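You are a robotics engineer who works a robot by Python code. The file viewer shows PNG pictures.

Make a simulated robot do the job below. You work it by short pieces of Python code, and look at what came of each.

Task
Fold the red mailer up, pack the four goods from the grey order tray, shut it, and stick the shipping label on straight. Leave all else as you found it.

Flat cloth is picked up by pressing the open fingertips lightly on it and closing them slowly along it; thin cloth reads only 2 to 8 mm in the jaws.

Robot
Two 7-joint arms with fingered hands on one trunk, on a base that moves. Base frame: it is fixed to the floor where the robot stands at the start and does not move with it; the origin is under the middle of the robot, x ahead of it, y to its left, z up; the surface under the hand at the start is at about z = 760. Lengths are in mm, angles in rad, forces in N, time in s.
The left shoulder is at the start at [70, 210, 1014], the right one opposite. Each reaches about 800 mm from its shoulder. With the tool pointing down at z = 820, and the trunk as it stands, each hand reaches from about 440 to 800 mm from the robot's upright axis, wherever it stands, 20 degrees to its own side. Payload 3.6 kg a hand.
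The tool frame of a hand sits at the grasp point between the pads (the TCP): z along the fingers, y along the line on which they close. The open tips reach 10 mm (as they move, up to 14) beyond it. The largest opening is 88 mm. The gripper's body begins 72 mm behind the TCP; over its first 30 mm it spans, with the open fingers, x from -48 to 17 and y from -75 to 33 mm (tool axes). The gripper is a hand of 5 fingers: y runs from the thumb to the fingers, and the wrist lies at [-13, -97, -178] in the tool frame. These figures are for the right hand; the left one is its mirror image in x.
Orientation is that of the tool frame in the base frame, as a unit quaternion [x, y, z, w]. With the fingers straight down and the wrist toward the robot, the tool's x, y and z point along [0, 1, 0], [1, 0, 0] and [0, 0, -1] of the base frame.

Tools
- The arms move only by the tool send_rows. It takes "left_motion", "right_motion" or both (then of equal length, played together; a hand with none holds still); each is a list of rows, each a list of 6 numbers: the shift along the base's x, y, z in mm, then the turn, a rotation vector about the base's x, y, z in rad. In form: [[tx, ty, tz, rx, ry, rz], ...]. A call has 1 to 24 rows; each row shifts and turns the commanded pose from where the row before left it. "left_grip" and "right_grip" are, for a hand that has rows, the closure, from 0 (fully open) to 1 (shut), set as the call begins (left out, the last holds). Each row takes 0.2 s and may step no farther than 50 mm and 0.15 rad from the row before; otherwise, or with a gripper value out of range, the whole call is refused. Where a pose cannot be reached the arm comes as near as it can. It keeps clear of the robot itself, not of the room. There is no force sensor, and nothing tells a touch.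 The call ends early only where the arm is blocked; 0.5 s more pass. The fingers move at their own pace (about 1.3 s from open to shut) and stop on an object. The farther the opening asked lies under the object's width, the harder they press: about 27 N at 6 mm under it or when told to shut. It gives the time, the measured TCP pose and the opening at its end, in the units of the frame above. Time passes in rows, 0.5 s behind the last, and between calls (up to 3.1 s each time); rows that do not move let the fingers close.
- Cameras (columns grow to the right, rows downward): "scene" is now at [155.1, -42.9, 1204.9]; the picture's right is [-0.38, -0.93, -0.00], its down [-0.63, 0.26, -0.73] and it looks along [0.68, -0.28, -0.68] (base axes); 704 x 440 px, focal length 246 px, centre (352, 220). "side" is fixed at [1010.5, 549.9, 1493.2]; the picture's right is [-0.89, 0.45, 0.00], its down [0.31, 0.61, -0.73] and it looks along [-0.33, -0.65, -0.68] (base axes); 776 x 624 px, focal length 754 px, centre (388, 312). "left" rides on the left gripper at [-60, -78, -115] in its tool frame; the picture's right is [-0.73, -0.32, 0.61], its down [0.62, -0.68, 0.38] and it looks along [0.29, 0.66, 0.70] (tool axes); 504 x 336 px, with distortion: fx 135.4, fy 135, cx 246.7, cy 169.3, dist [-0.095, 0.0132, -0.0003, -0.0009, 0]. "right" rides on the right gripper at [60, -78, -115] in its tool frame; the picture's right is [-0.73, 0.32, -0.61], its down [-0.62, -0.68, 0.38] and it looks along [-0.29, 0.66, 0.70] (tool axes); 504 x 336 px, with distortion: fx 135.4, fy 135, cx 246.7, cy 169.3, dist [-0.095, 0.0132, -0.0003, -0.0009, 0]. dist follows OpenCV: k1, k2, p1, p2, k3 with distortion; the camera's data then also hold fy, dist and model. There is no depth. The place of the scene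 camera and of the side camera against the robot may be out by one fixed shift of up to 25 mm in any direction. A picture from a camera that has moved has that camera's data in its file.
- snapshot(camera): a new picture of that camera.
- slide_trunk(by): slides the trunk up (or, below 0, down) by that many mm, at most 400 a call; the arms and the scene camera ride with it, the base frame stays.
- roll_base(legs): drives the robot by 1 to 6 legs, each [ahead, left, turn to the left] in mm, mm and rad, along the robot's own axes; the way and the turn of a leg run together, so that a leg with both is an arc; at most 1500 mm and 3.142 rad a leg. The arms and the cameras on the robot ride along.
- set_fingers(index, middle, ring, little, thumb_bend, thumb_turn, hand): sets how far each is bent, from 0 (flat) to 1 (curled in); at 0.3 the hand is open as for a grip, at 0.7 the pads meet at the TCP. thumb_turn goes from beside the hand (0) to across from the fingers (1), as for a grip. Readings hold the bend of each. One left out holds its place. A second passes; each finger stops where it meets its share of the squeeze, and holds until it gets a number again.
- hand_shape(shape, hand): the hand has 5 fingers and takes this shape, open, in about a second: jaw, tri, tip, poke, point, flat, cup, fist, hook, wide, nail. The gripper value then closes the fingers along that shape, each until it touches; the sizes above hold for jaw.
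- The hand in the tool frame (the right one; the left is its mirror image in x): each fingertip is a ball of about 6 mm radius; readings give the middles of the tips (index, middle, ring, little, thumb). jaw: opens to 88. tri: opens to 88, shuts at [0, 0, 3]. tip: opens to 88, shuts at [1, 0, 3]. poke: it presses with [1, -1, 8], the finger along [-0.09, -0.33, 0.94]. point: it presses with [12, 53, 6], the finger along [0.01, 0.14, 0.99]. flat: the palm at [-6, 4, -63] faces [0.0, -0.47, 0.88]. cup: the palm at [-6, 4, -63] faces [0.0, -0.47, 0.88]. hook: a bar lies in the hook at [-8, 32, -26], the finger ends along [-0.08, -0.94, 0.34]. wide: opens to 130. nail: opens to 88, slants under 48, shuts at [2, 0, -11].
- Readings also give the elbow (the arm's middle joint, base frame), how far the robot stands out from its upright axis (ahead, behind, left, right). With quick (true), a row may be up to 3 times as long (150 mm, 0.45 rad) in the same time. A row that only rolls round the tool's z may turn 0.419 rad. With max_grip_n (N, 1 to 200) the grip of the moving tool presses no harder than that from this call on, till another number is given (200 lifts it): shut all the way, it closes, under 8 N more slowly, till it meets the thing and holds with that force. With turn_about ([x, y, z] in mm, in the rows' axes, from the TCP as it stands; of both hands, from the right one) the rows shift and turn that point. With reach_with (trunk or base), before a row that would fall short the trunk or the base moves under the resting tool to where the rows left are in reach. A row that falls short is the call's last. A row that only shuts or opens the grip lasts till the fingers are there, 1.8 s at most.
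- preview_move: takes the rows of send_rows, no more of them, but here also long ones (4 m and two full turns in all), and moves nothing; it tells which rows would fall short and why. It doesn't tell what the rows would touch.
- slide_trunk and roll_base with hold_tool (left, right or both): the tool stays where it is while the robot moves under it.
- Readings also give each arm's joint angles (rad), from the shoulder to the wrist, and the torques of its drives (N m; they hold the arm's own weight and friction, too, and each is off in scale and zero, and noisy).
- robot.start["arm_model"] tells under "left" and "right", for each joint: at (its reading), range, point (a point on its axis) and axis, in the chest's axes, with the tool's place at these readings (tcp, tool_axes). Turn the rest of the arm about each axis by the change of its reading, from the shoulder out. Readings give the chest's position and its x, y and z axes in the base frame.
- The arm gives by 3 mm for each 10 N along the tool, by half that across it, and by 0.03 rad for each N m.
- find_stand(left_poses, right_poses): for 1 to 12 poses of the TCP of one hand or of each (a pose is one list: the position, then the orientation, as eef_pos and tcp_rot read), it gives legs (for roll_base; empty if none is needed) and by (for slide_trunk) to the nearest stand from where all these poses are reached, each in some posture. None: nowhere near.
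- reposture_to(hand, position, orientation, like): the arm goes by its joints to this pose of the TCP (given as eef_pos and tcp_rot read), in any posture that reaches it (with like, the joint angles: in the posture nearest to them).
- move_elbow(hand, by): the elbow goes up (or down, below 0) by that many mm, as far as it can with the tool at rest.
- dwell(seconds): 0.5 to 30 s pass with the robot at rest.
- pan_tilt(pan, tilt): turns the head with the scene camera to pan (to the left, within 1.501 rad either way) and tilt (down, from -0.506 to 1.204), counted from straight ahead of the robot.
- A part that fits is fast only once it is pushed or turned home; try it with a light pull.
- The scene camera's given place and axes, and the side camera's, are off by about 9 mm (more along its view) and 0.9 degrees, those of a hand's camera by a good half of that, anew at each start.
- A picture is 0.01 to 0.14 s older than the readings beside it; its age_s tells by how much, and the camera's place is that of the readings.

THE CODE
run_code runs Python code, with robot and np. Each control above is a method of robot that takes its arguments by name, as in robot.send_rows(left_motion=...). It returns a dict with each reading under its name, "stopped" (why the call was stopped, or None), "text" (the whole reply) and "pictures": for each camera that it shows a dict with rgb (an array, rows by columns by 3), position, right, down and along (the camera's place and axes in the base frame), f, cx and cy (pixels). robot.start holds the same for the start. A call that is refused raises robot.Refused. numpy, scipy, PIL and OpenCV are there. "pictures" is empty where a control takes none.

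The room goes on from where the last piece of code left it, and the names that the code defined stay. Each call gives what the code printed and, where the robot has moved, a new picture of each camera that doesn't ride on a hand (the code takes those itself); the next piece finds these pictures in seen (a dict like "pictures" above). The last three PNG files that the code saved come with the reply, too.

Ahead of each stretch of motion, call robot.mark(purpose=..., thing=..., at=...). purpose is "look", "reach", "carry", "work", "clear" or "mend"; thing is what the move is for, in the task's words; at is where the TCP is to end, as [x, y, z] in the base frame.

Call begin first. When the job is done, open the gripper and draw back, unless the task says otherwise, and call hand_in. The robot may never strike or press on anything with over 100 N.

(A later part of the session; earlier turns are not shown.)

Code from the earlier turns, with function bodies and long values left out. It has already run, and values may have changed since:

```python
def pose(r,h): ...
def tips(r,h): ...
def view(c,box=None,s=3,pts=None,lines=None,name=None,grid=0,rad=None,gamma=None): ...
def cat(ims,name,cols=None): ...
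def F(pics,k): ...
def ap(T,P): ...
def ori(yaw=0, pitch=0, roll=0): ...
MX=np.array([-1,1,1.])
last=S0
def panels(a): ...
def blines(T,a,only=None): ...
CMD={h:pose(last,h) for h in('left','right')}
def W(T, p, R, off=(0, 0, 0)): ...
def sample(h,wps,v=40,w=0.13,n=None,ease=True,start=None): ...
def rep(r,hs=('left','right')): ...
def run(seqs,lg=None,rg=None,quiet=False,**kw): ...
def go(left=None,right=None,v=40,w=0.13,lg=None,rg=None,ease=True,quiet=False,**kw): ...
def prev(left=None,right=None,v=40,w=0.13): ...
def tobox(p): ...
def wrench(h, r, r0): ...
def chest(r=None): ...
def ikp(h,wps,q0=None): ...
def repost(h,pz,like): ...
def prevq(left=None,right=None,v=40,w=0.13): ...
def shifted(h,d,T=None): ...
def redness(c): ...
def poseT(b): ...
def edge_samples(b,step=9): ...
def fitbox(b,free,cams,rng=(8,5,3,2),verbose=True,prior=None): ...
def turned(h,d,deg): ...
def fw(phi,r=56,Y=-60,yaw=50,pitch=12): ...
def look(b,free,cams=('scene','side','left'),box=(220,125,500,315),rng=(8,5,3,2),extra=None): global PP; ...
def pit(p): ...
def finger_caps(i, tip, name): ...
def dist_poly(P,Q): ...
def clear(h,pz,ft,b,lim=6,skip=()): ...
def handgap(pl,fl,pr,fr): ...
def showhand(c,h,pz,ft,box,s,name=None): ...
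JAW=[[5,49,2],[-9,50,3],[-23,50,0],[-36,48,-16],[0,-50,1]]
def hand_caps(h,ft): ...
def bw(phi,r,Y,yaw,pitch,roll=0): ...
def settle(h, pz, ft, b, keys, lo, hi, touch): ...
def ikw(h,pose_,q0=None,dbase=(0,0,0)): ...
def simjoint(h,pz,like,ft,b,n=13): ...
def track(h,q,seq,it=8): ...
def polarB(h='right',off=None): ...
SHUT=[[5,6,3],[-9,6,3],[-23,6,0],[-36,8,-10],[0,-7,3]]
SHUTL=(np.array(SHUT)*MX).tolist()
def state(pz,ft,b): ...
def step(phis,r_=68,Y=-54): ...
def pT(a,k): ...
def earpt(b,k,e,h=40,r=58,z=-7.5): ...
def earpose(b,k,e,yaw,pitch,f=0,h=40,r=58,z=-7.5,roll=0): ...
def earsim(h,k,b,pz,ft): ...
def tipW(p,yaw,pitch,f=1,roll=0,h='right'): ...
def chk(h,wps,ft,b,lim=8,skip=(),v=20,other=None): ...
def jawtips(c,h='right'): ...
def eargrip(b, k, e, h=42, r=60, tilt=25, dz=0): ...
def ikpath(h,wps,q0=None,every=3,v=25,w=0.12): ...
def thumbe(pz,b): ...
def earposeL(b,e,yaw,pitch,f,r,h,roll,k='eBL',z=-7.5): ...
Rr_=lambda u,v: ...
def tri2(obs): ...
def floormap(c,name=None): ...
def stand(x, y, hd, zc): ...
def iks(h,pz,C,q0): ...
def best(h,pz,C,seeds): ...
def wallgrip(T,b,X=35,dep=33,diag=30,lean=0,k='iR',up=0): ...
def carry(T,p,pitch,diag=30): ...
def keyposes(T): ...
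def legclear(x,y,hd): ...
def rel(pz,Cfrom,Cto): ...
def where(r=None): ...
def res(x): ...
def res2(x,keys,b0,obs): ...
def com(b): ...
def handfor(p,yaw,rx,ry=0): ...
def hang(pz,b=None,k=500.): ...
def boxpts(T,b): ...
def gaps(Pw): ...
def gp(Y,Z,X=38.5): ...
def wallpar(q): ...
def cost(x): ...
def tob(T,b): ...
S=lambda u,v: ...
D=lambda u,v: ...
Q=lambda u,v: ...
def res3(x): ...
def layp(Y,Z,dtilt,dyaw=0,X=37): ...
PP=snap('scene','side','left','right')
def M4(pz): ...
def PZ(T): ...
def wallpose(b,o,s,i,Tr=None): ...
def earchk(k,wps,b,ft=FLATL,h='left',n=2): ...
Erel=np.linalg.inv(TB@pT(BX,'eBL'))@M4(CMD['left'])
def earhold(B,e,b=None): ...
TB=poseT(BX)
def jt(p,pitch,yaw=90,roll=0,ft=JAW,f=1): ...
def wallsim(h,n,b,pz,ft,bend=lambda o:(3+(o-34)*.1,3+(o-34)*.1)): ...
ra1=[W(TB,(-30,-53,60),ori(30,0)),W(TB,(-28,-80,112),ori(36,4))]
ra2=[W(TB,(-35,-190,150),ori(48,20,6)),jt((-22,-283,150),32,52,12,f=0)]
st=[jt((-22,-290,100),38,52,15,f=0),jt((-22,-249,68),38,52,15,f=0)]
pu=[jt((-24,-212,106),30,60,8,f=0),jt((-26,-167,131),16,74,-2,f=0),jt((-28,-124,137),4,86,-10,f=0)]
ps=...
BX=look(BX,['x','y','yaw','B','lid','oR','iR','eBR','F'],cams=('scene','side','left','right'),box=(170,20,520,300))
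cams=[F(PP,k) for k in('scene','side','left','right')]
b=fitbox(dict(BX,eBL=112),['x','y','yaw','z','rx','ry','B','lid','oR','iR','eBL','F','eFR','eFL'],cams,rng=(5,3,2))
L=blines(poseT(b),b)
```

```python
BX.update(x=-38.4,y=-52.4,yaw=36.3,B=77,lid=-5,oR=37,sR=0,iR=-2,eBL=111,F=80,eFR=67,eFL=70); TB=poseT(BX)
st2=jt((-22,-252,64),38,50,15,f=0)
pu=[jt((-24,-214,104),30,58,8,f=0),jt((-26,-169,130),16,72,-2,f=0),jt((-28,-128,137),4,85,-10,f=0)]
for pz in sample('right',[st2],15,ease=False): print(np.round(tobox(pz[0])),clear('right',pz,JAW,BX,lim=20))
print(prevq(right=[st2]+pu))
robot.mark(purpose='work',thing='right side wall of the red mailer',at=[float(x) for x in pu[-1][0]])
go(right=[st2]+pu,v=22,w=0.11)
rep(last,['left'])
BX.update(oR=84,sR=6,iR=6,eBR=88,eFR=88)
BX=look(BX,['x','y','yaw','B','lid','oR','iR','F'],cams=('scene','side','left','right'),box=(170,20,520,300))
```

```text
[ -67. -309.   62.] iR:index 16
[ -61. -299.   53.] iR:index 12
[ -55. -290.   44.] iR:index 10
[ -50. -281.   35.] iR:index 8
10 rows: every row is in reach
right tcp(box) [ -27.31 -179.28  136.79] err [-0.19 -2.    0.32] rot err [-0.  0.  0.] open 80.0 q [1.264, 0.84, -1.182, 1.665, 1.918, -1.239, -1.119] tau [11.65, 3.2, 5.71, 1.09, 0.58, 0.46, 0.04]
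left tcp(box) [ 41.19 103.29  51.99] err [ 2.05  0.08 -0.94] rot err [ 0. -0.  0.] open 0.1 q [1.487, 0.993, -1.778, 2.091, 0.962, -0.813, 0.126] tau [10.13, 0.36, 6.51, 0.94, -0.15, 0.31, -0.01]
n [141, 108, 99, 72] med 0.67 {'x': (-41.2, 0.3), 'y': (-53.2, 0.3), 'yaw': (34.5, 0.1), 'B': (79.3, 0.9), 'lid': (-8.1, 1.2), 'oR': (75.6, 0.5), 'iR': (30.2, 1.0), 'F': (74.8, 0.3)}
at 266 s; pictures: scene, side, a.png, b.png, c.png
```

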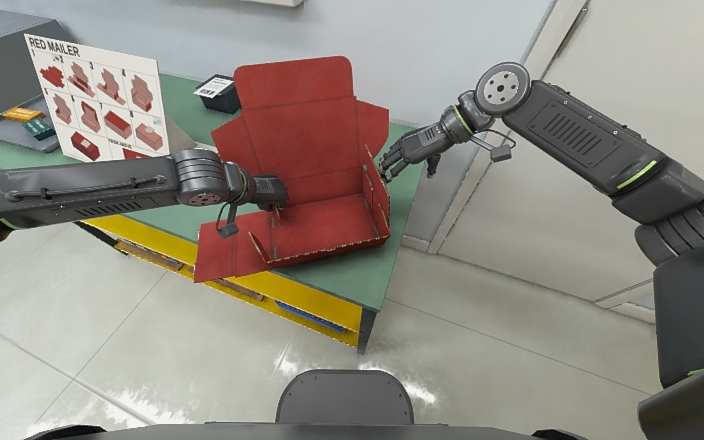

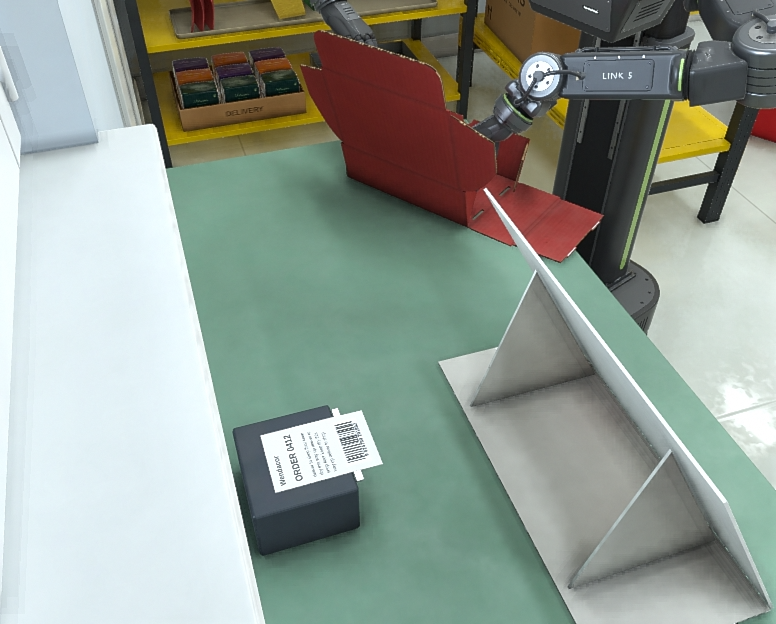

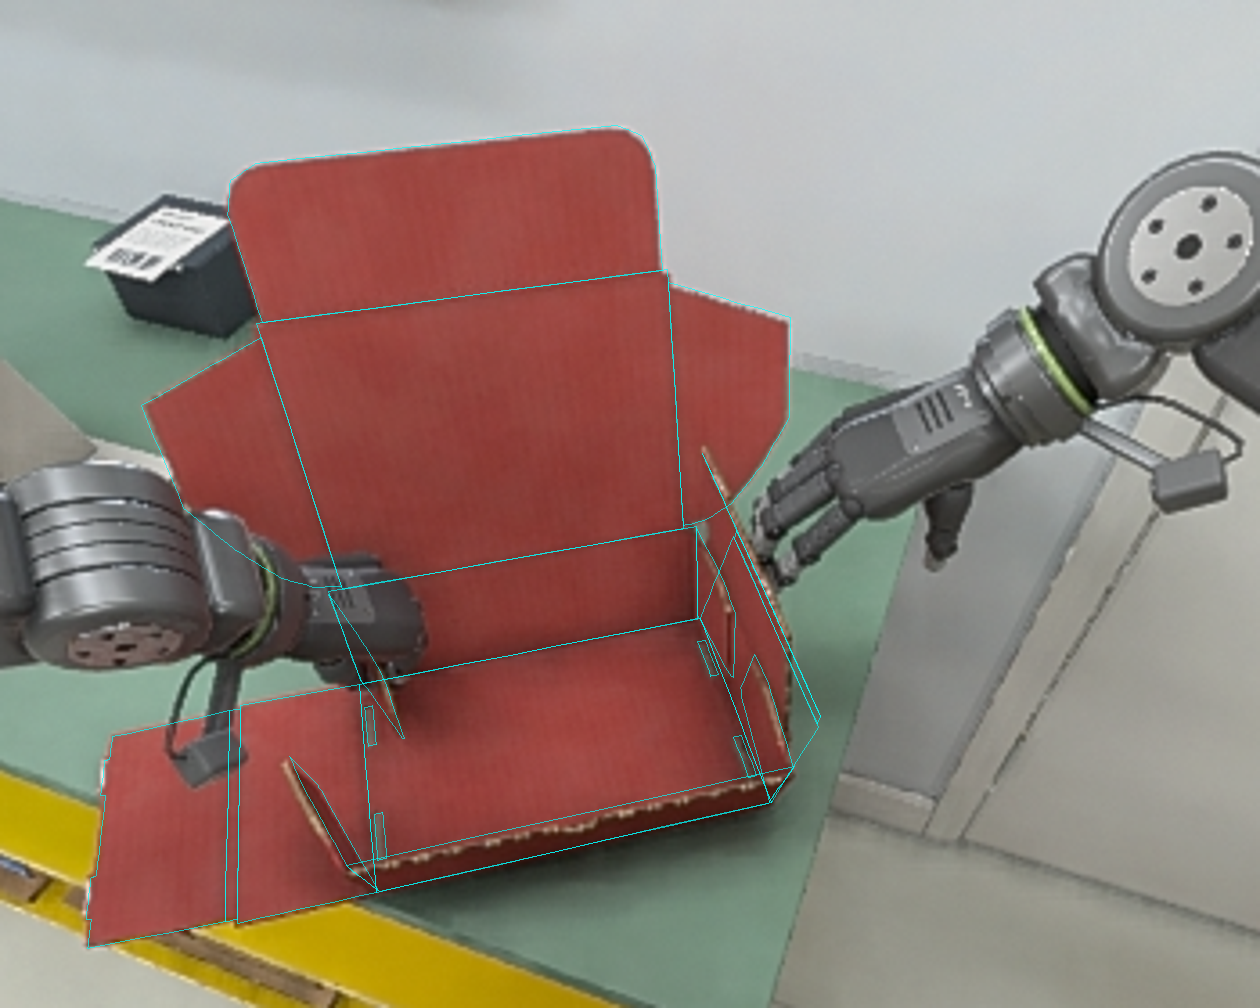

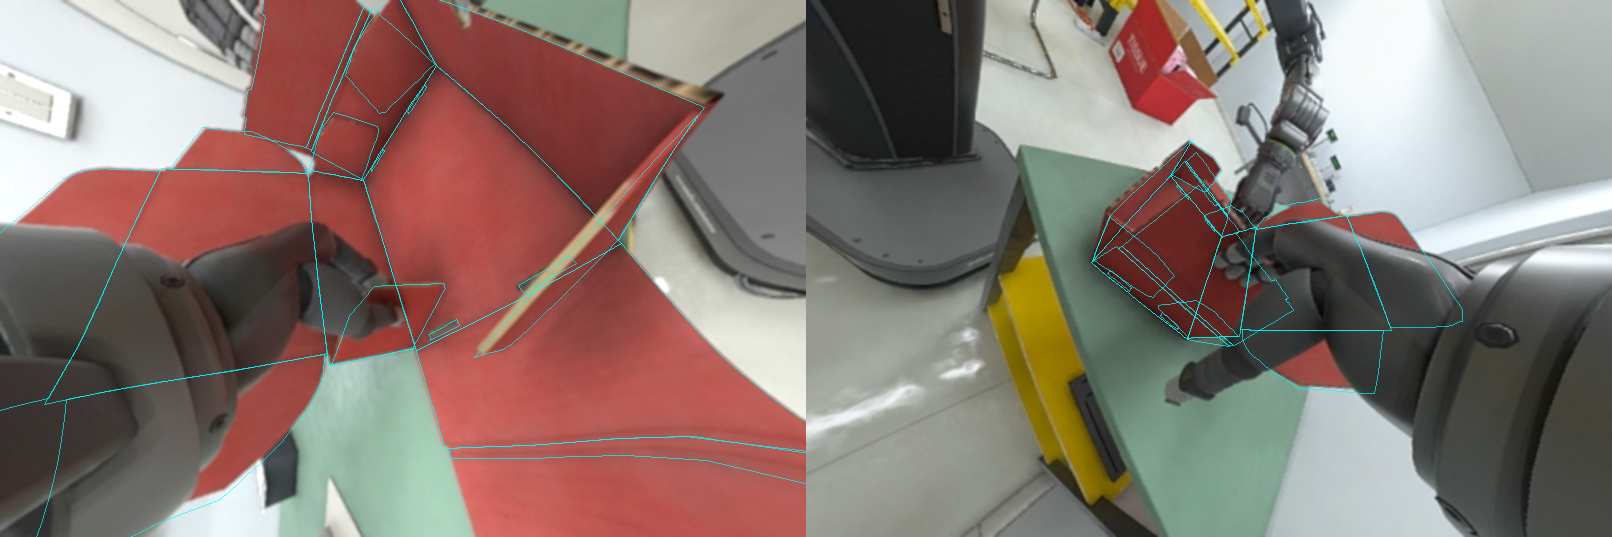

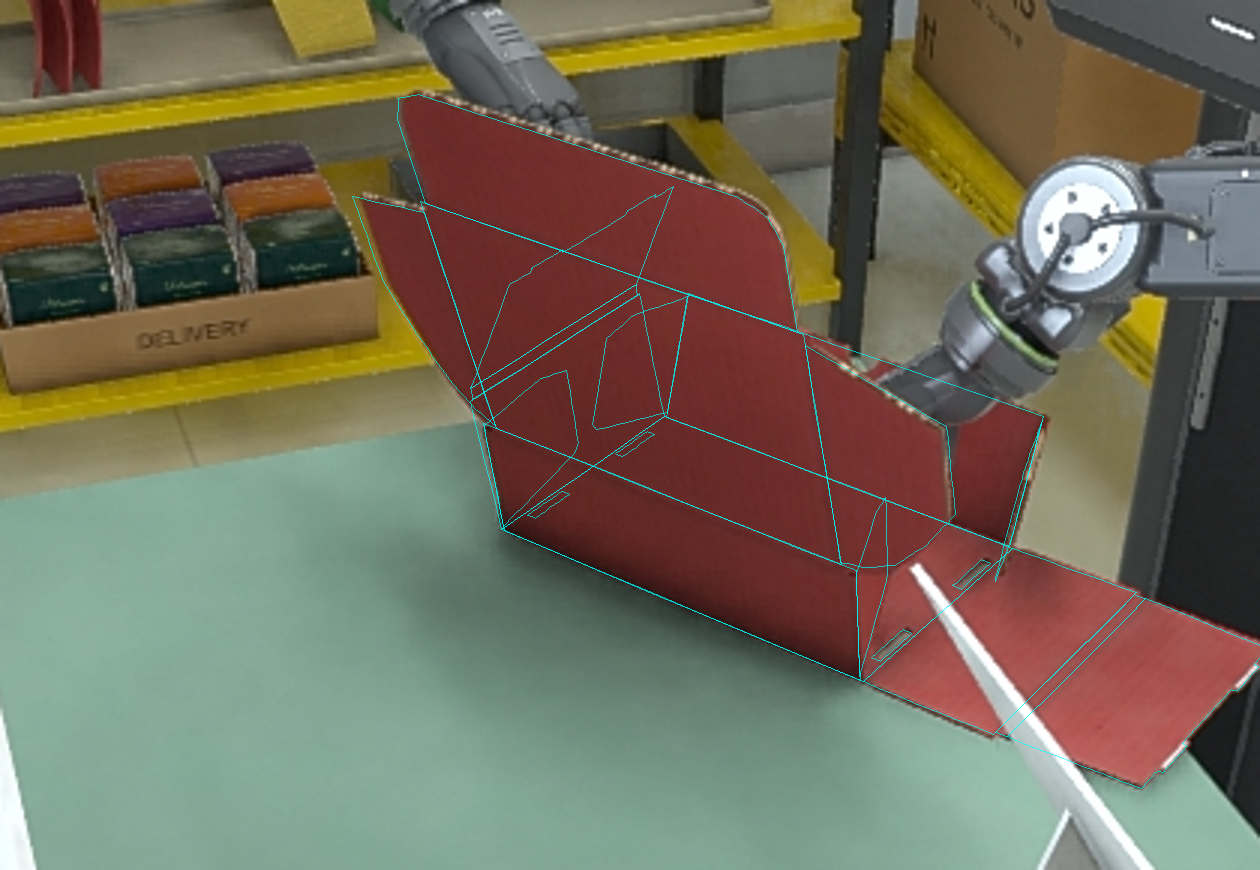

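```python
cams=[F(PP,k) for k in('scene','side','left','right')]
BX=fitbox(dict(BX,oR=82,sR=12,iR=12),['x','y','yaw','B','lid','oR','iR','eBL','F'],cams,rng=(4,3,2)); BX['B']=78; BX['eBL']=110
TB=poseT(BX)
Erel=np.linalg.inv(TB@pT(BX,'eBL'))@M4(CMD['left']); print(np.round(Erel,2))
ws=[earhold(83,110),earhold(88,110)]
print([np.round(tobox(w[0])) for w in ws],clear('left',ws[-1],SHUTL,dict(BX,B=88),lim=25,skip=('eBL',)),'|',clear('right',CMD['right'],JAW,dict(BX,B=88,lid=-4),lim=25))
robot.mark(purpose='work',thing='back wall of the red mailer',at=[float(x) for x in ws[-1][0]])
go(left=ws,v=6,w=0.06)
BX.update(B=88,lid=-4)
BX=look(BX,['x','y','yaw','B','lid','oR','iR','F'],cams=('scene','side','left','right'),box=(170,20,520,300))
```

```text
n [125, 110, 104, 76] med 0.73 {'x': (-41.3, 0.3), 'y': (-53.2, 0.3), 'yaw': (34.5, 0.1), 'B': (79.3, 0.9), 'lid': (-8.0, 1.2), 'oR': (77.1, 0.8), 'iR': (20.8, 1.5), 'eBL': (147.5, 2.9), 'F': (74.8, 0.3)}
[[  0.52  -0.03  -0.85 124.38]
 [ -0.85   0.1   -0.52 179.38]
 [  0.1    0.99   0.03   0.33]
 [  0.     0.     0.     1.  ]]
[array([ 34., 103.,  49.]), array([ 30., 103.,  45.])] B:little 19 | lid:little 20 | dL:little 24 | iR:index -2
left tcp(box) [ 31.62 104.2   43.69] err [ 1.45  0.8  -1.  ] rot err [-0.   -0.    0.01] open 0.1 q [1.382, 1.016, -1.761, 2.203, 0.583, -0.864, 0.312] tau [9.2, 0.74, 6.02, 1.95, -0.12, 0.18, 0.01]
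n [141, 95, 79, 75] med 0.66 {'x': (-41.0, 0.5), 'y': (-55.0, 0.3), 'yaw': (34.4, 0.1), 'B': (86.0, 0.9), 'lid': (-4.5, 1.2), 'oR': (76.3, 0.5), 'iR': (23.9, 1.0), 'F': (74.6, 0.3)}
at 267 s; pictures: scene, side, a.png, b.png, c.png
```

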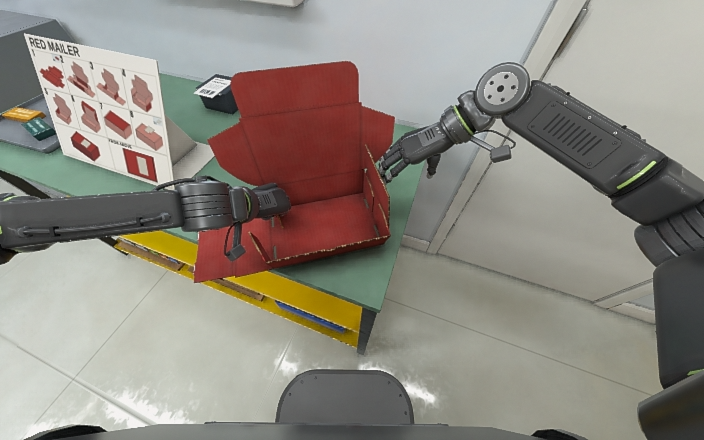

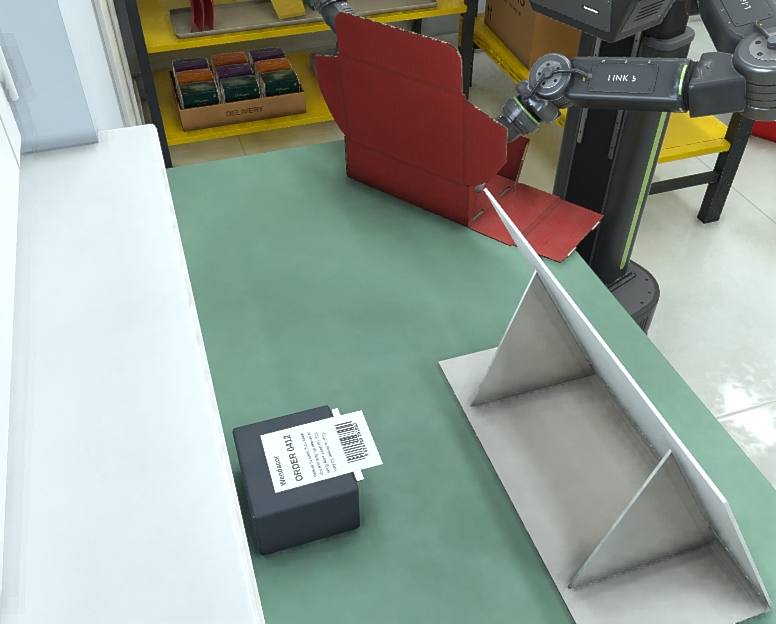

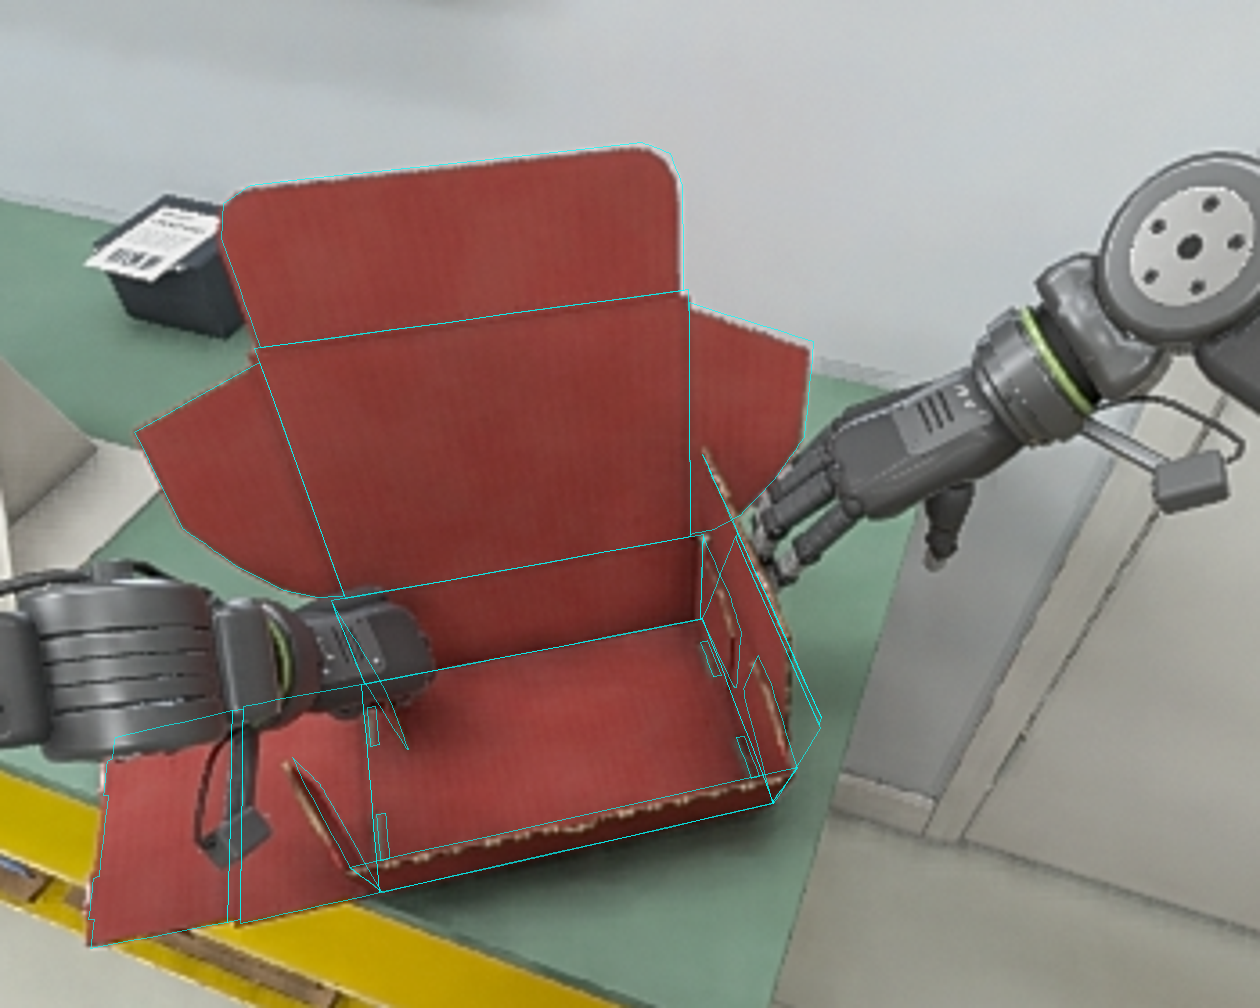

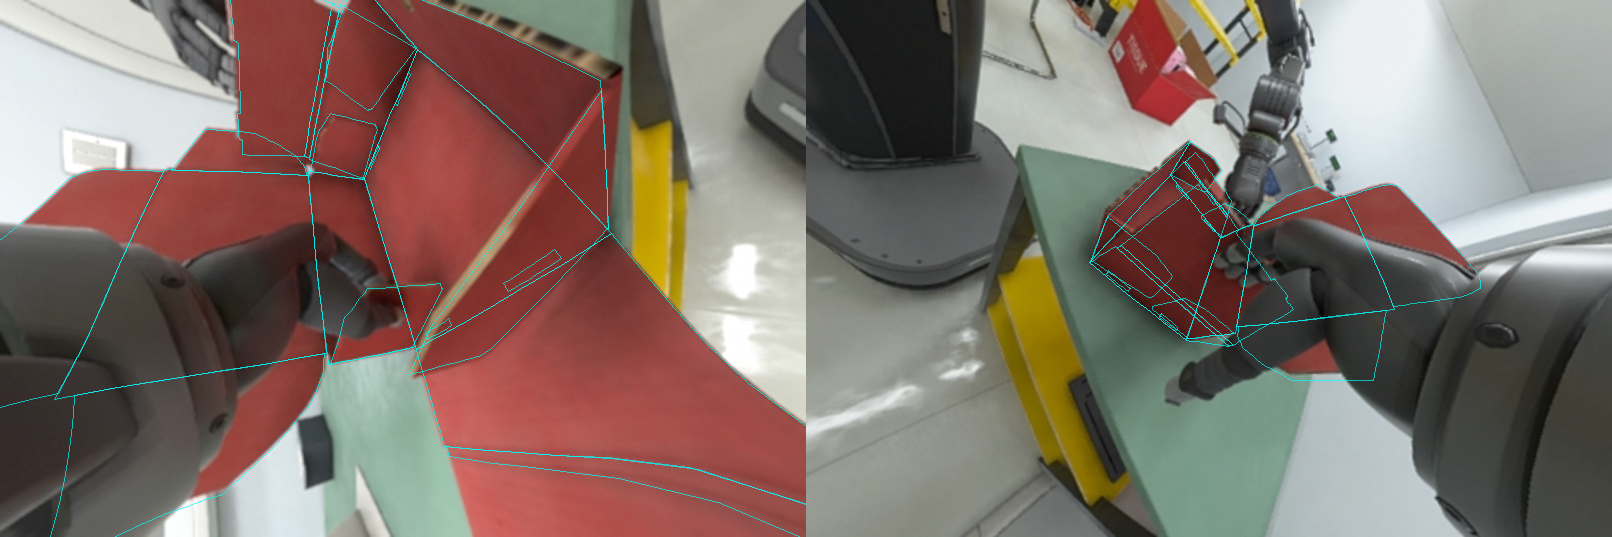

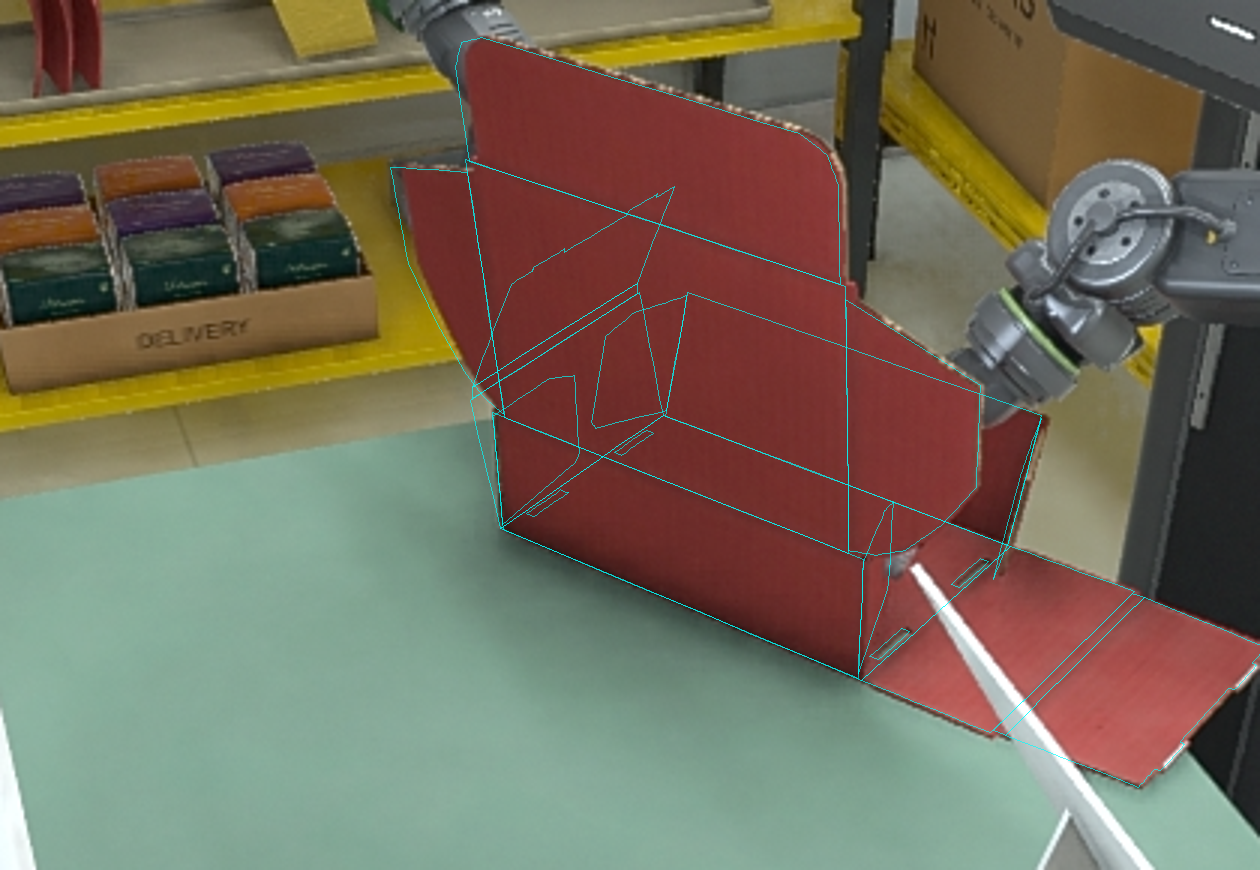

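```python
BX.update(x=-41.2,y=-53.7,yaw=34.5,oR=88,sR=8,iR=8,dR=18); TB=poseT(BX)
def jawtips(g,h='right'):
    t=np.array(JAW,float)*(1-g)+np.array(SHUT,float)*g; return t*(MX if h=='left' else 1)
def innersim(h,n,b,pz,ft,o=90):
    N,P,Rr=hand_caps(h,ft); Pb=tobox(pz[0]+P@pz[1].T); m=~np.isin(N,['thumb'])
    for ph in np.arange(182,-10,-2.):
        bb=dict(b,**{'o'+n:o,'s'+n:ph/2,'i'+n:ph/2}); Qk=panels(bb)['i'+n][[0,1,10,11]]
        d=dist_poly(Pb[m],Qk)-Rr[m]-1.2
        if d.min()<0:
            j=d.argmin(); q=ap(np.linalg.inv(pT(bb,'i'+n)),Pb[m][j]); return ph,str(N[m][j]),round(q[0]),round(abs(q[1])-212),clear(h,pz,ft,bb,lim=12,skip=('i'+n,))
    return None
XF=-14
S1=[jt((XF,-99,133),12,85,-10),jt((XF,-82,121),20,85,-10)]
S2=[jt((XF,-72,105),25,86,-10,ft=jawtips(.25)),jt((XF,-69,90),26,86,-10,ft=jawtips(.25))]
S3=[jt((XF,-69,74),18,88,-9,ft=jawtips(.46)),jt((XF,-74,58),9,89,-8,ft=jawtips(.46))]
S4=[W(TB,(XF-9,-114,42),ori(90,3,-5)),W(TB,(XF-9,-122,31),ori(90,0,-3))]
for S,g in((S1,0),(S2,.25),(S3,.46),(S4[:1],.7),(S4[1:],.93)):
    for pz in S: print(g,np.round(tobox(pz[0])),'thumb',np.round(tobox(pz[0]+pz[1]@jawtips(g)[4])),innersim('right','R',dict(BX,B=88,eFR=90,eBR=90),pz,jawtips(g)))
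q=ikpath('right',S1+S2+S3+S4,every=2); print(prevq(right=S1+S2+S3+S4))
```

```text
0 [ -26. -148.  124.] thumb [ -28. -196.  113.] (np.float64(36.0), 'index', -28, 50, '')
0 [ -25. -129.  105.] thumb [ -25. -176.   88.] (np.float64(58.0), 'index', -28, 51, '')
0.25 [ -23. -108.   90.] thumb [ -22. -143.   72.] (np.float64(78.0), 'index', -28, 51, 'oR:thumb 10 | sR:thumb 12')
0.25 [ -23. -105.   74.] thumb [ -22. -140.   56.] (np.float64(94.0), 'index', -28, 51, 'eFR:thumb 9 | oR:thumb 7')
0.46 [-23. -98.  66.] thumb [ -22. -126.   55.] (np.float64(110.0), 'index', -28, 51, 'eFR:thumb -5 | oR:thumb -7 | sR:thumb 7')
0.46 [ -23. -104.   55.] thumb [ -23. -133.   49.] (np.float64(128.0), 'index', -28, 51, 'eFR:thumb 2 | oR:thumb 0')
0.7 [ -23. -114.   42.] thumb [ -23. -134.   39.] (np.float64(160.0), 'index', -28, 47, 'eFR:thumb 3 | oR:thumb 1 | sR:palm 7')
0.93 [ -23. -122.   31.] thumb [ -23. -132.   28.] (np.float64(182.0), 'palm', -37, -8, 'eFR:palm -2 | eBR:ring 4 | oR:thumb -1 | sR:palm -4')
0 [ -23. -158.  128.] ep  0 mg 0.32 [ 1.29  0.86 -1.29  1.69  2.02 -1.1  -1.16] elb [-312. -406.  267.]
2 [ -24. -125.  102.] ep  0 mg 0.33 [ 1.01  0.79 -1.06  1.66  2.05 -1.08 -1.27] elb [-317. -389.  210.]
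4 [ -23. -103.   72.] ep  0 mg 0.33 [ 0.92  0.71 -1.03  1.61  2.03 -1.08 -1.34] elb [-312. -373.  184.]
6 [ -23. -102.   58.] ep  0 mg 0.37 [ 1.12  0.71 -1.27  1.64  1.92 -1.04 -1.19] elb [-290. -376.  219.]
8 [ -23. -122.   31.] ep  0 mg 0.33 [ 1.26  0.67 -1.48  1.57  1.88 -1.08 -1.12] elb [-269. -369.  245.]
8 rows: every row is in reach
at 269 s; pictures: scene, side
```

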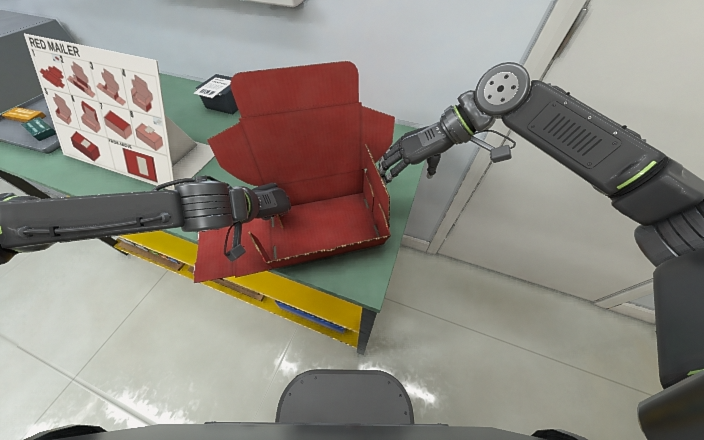

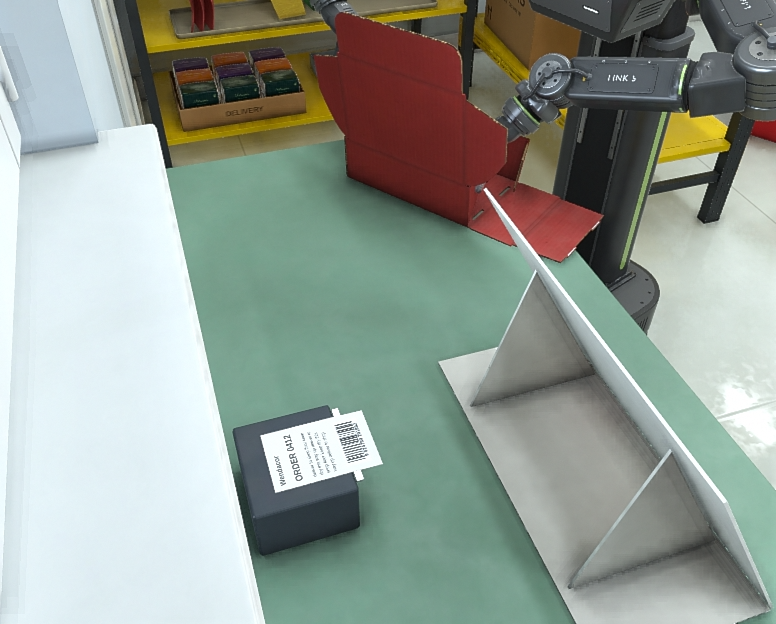

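```python
robot.mark(purpose='work',thing='right inner wall of the red mailer',at=[float(x) for x in S4[-1][0]])
go(left=[earhold(89.5,110)],right=S1,v=14,w=0.1)
BX.update(B=87.5,oR=90,sR=28,iR=28)
BX=look(BX,['x','y','yaw','B','lid','oR','iR','F'],cams=('scene','side','left','right'),box=(220,100,470,300),rng=(5,3,2))
```

```text
left tcp(box) [ 30.03 102.55  43.09] err [ 1.02 -0.85 -0.25] rot err [-0.    0.    0.01] open 0.1 q [1.367, 1.016, -1.759, 2.215, 0.534, -0.88, 0.332] tau [8.05, 0.31, 4.87, 2.5, 0.25, 0.36, 0.07]
right tcp(box) [ -25.29 -132.52  106.49] err [-0.74 -3.24  1.12] rot err [0.01 0.01 0.  ] open 78.9 q [1.051, 0.817, -1.096, 1.67, 2.072, -1.073, -1.271] tau [10.31, 2.54, 4.41, 1.7, 0.47, 0.39, 0.07]
n [119, 101, 72, 74] med 0.59 {'x': (-49.1, 0.5), 'y': (-53.7, 0.4), 'yaw': (32.3, 0.1), 'B': (84.7, 0.8), 'lid': (-1.0, 1.1), 'oR': (90.2, 0.6), 'iR': (24.9, 1.2), 'F': (77.0, 0.5)}
at 271 s; pictures: scene, side, a.png, b.png, c.png
```

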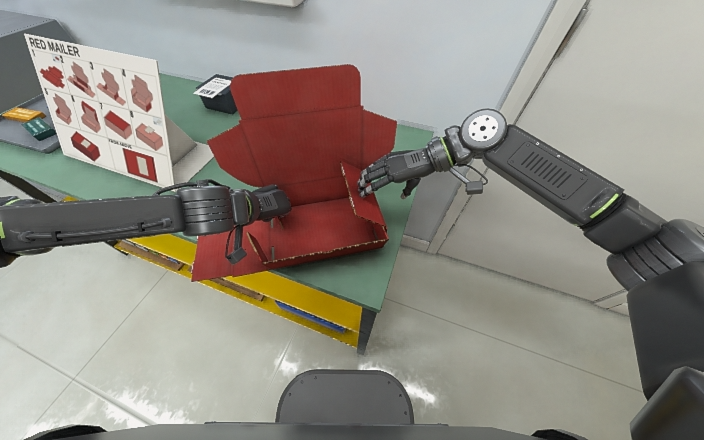

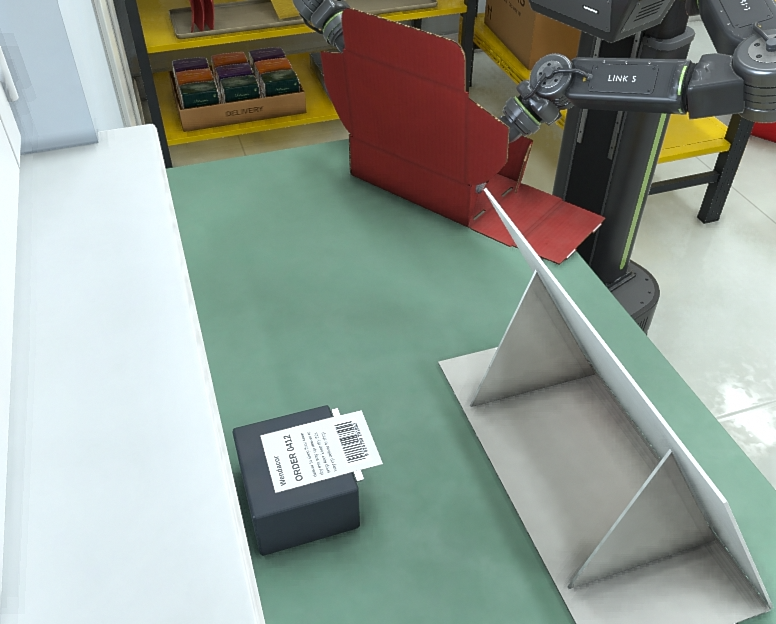

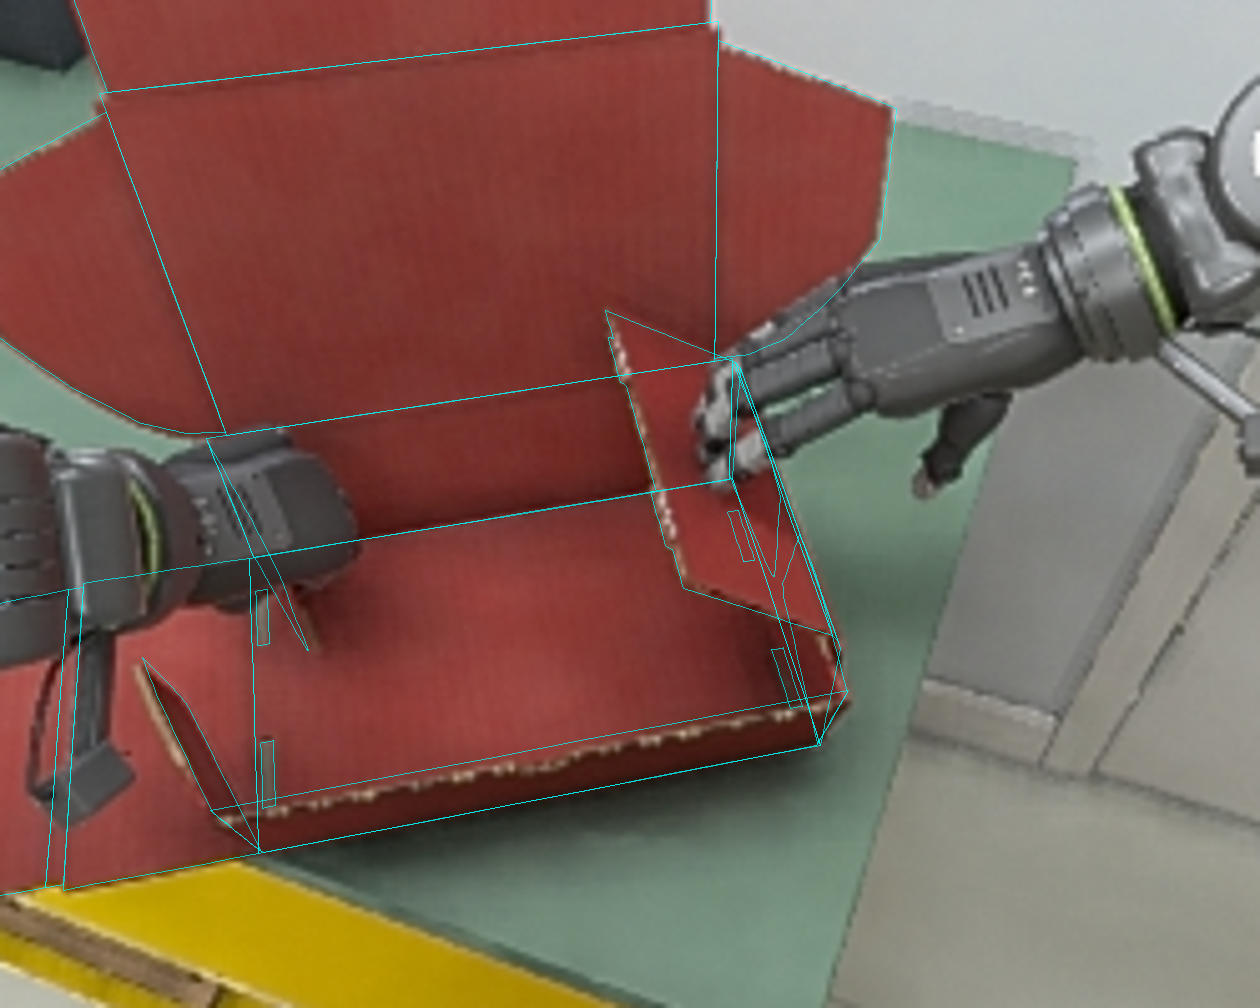

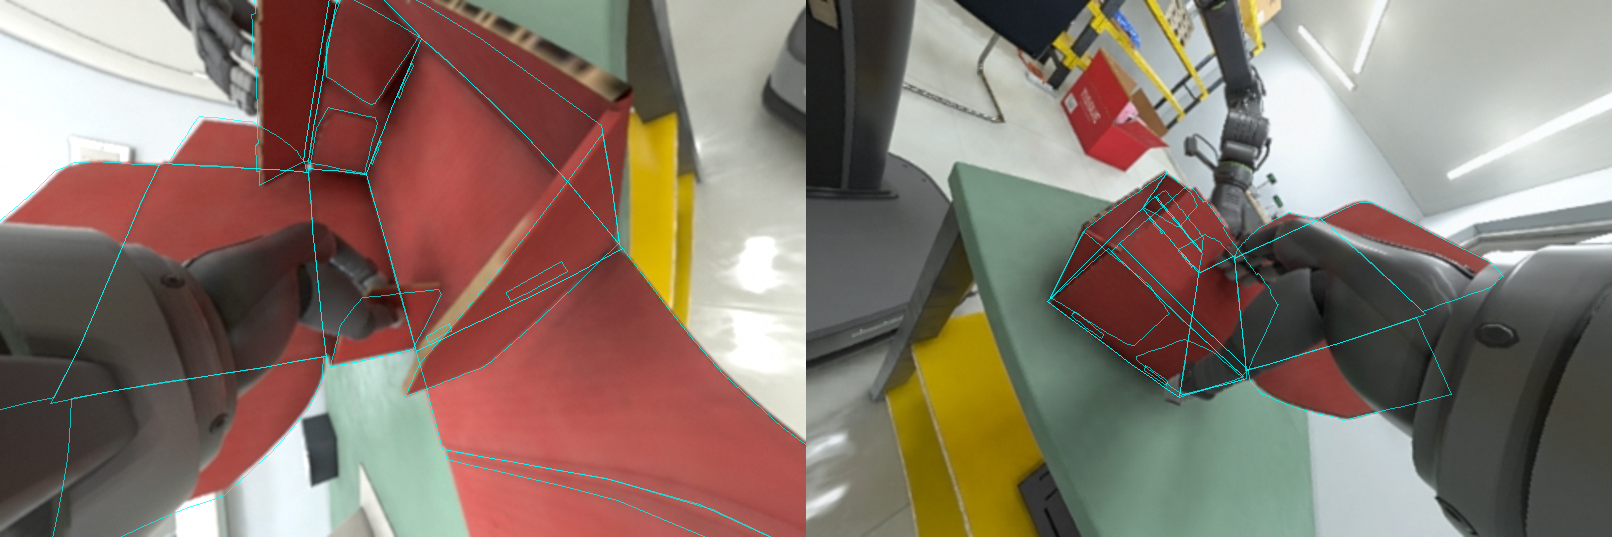

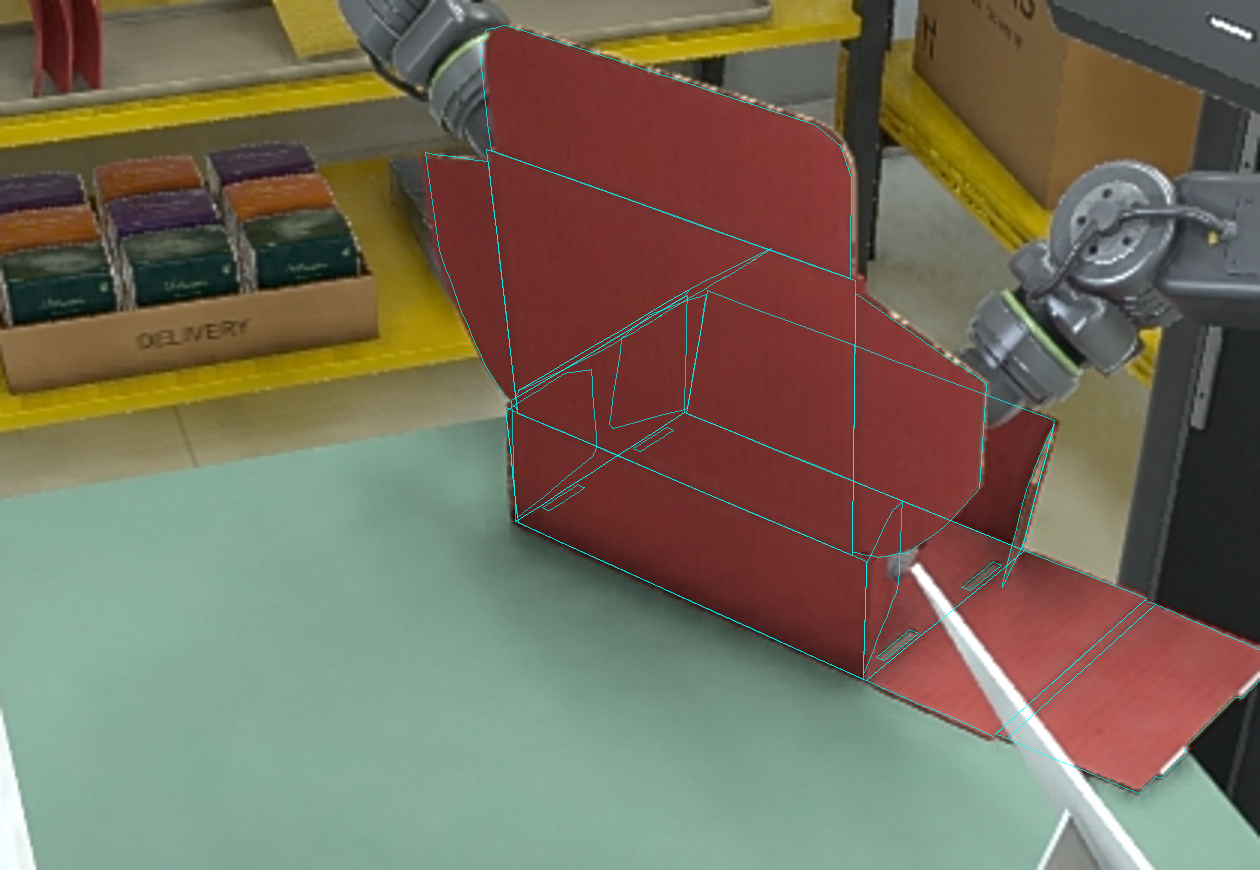

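```python
TB=poseT(BX)
tp=tobox(CMD['right'][0]+CMD['right'][1]@np.array(JAW[1])); print(tp, last['right_fingertips'])
XF=tp[0]
S2=[jt((XF,-70,105),25,87,-10,ft=jawtips(.18)),jt((XF,-66,89),26,87,-10,ft=jawtips(.25))]
go(right=S2,v=9,w=0.1,rg=0.25)
print(np.round(tobox(tips(last,'right'))))
BX.update(sR=46,iR=46,oR=87)
BX=look(BX,['x','y','yaw','B','lid','oR','iR','F'],cams=('scene','side','left','right'),box=(220,100,470,300),rng=(5,3,2))
```

```text
[ -4.13 -86.67 121.  ] [[3.5, 50.0, 1.2], [-9.0, 50.5, 2.8], [-22.7, 50.8, -0.2], [-36.1, 48.0, -15.5], [0.3, -49.8, 1.6]]
right tcp(box) [ -12.23 -103.72   77.59] err [ 0.15 -1.74  4.33] rot err [0.01 0.   0.  ] open 65.4 q [0.956, 0.75, -1.1, 1.628, 2.121, -0.993, -1.377] tau [7.38, 2.22, 1.42, 1.14, -0.49, -0.17, -0.01]
[[ -17.  -65.   92.]
 [  -3.  -67.   95.]
 [   9.  -69.  100.]
 [  21.  -74.  112.]
 [ -11. -138.   59.]]
n [112, 90, 109, 85] med 0.77 {'x': (-47.8, 0.4), 'y': (-53.4, 0.4), 'yaw': (32.7, 0.1), 'B': (85.9, 0.7), 'lid': (-1.5, 1.0), 'oR': (91.6, 0.8), 'iR': (40.9, 1.0), 'F': (80.1, 0.2)}
at 275 s; pictures: scene, side, a.png, b.png, c.png
```

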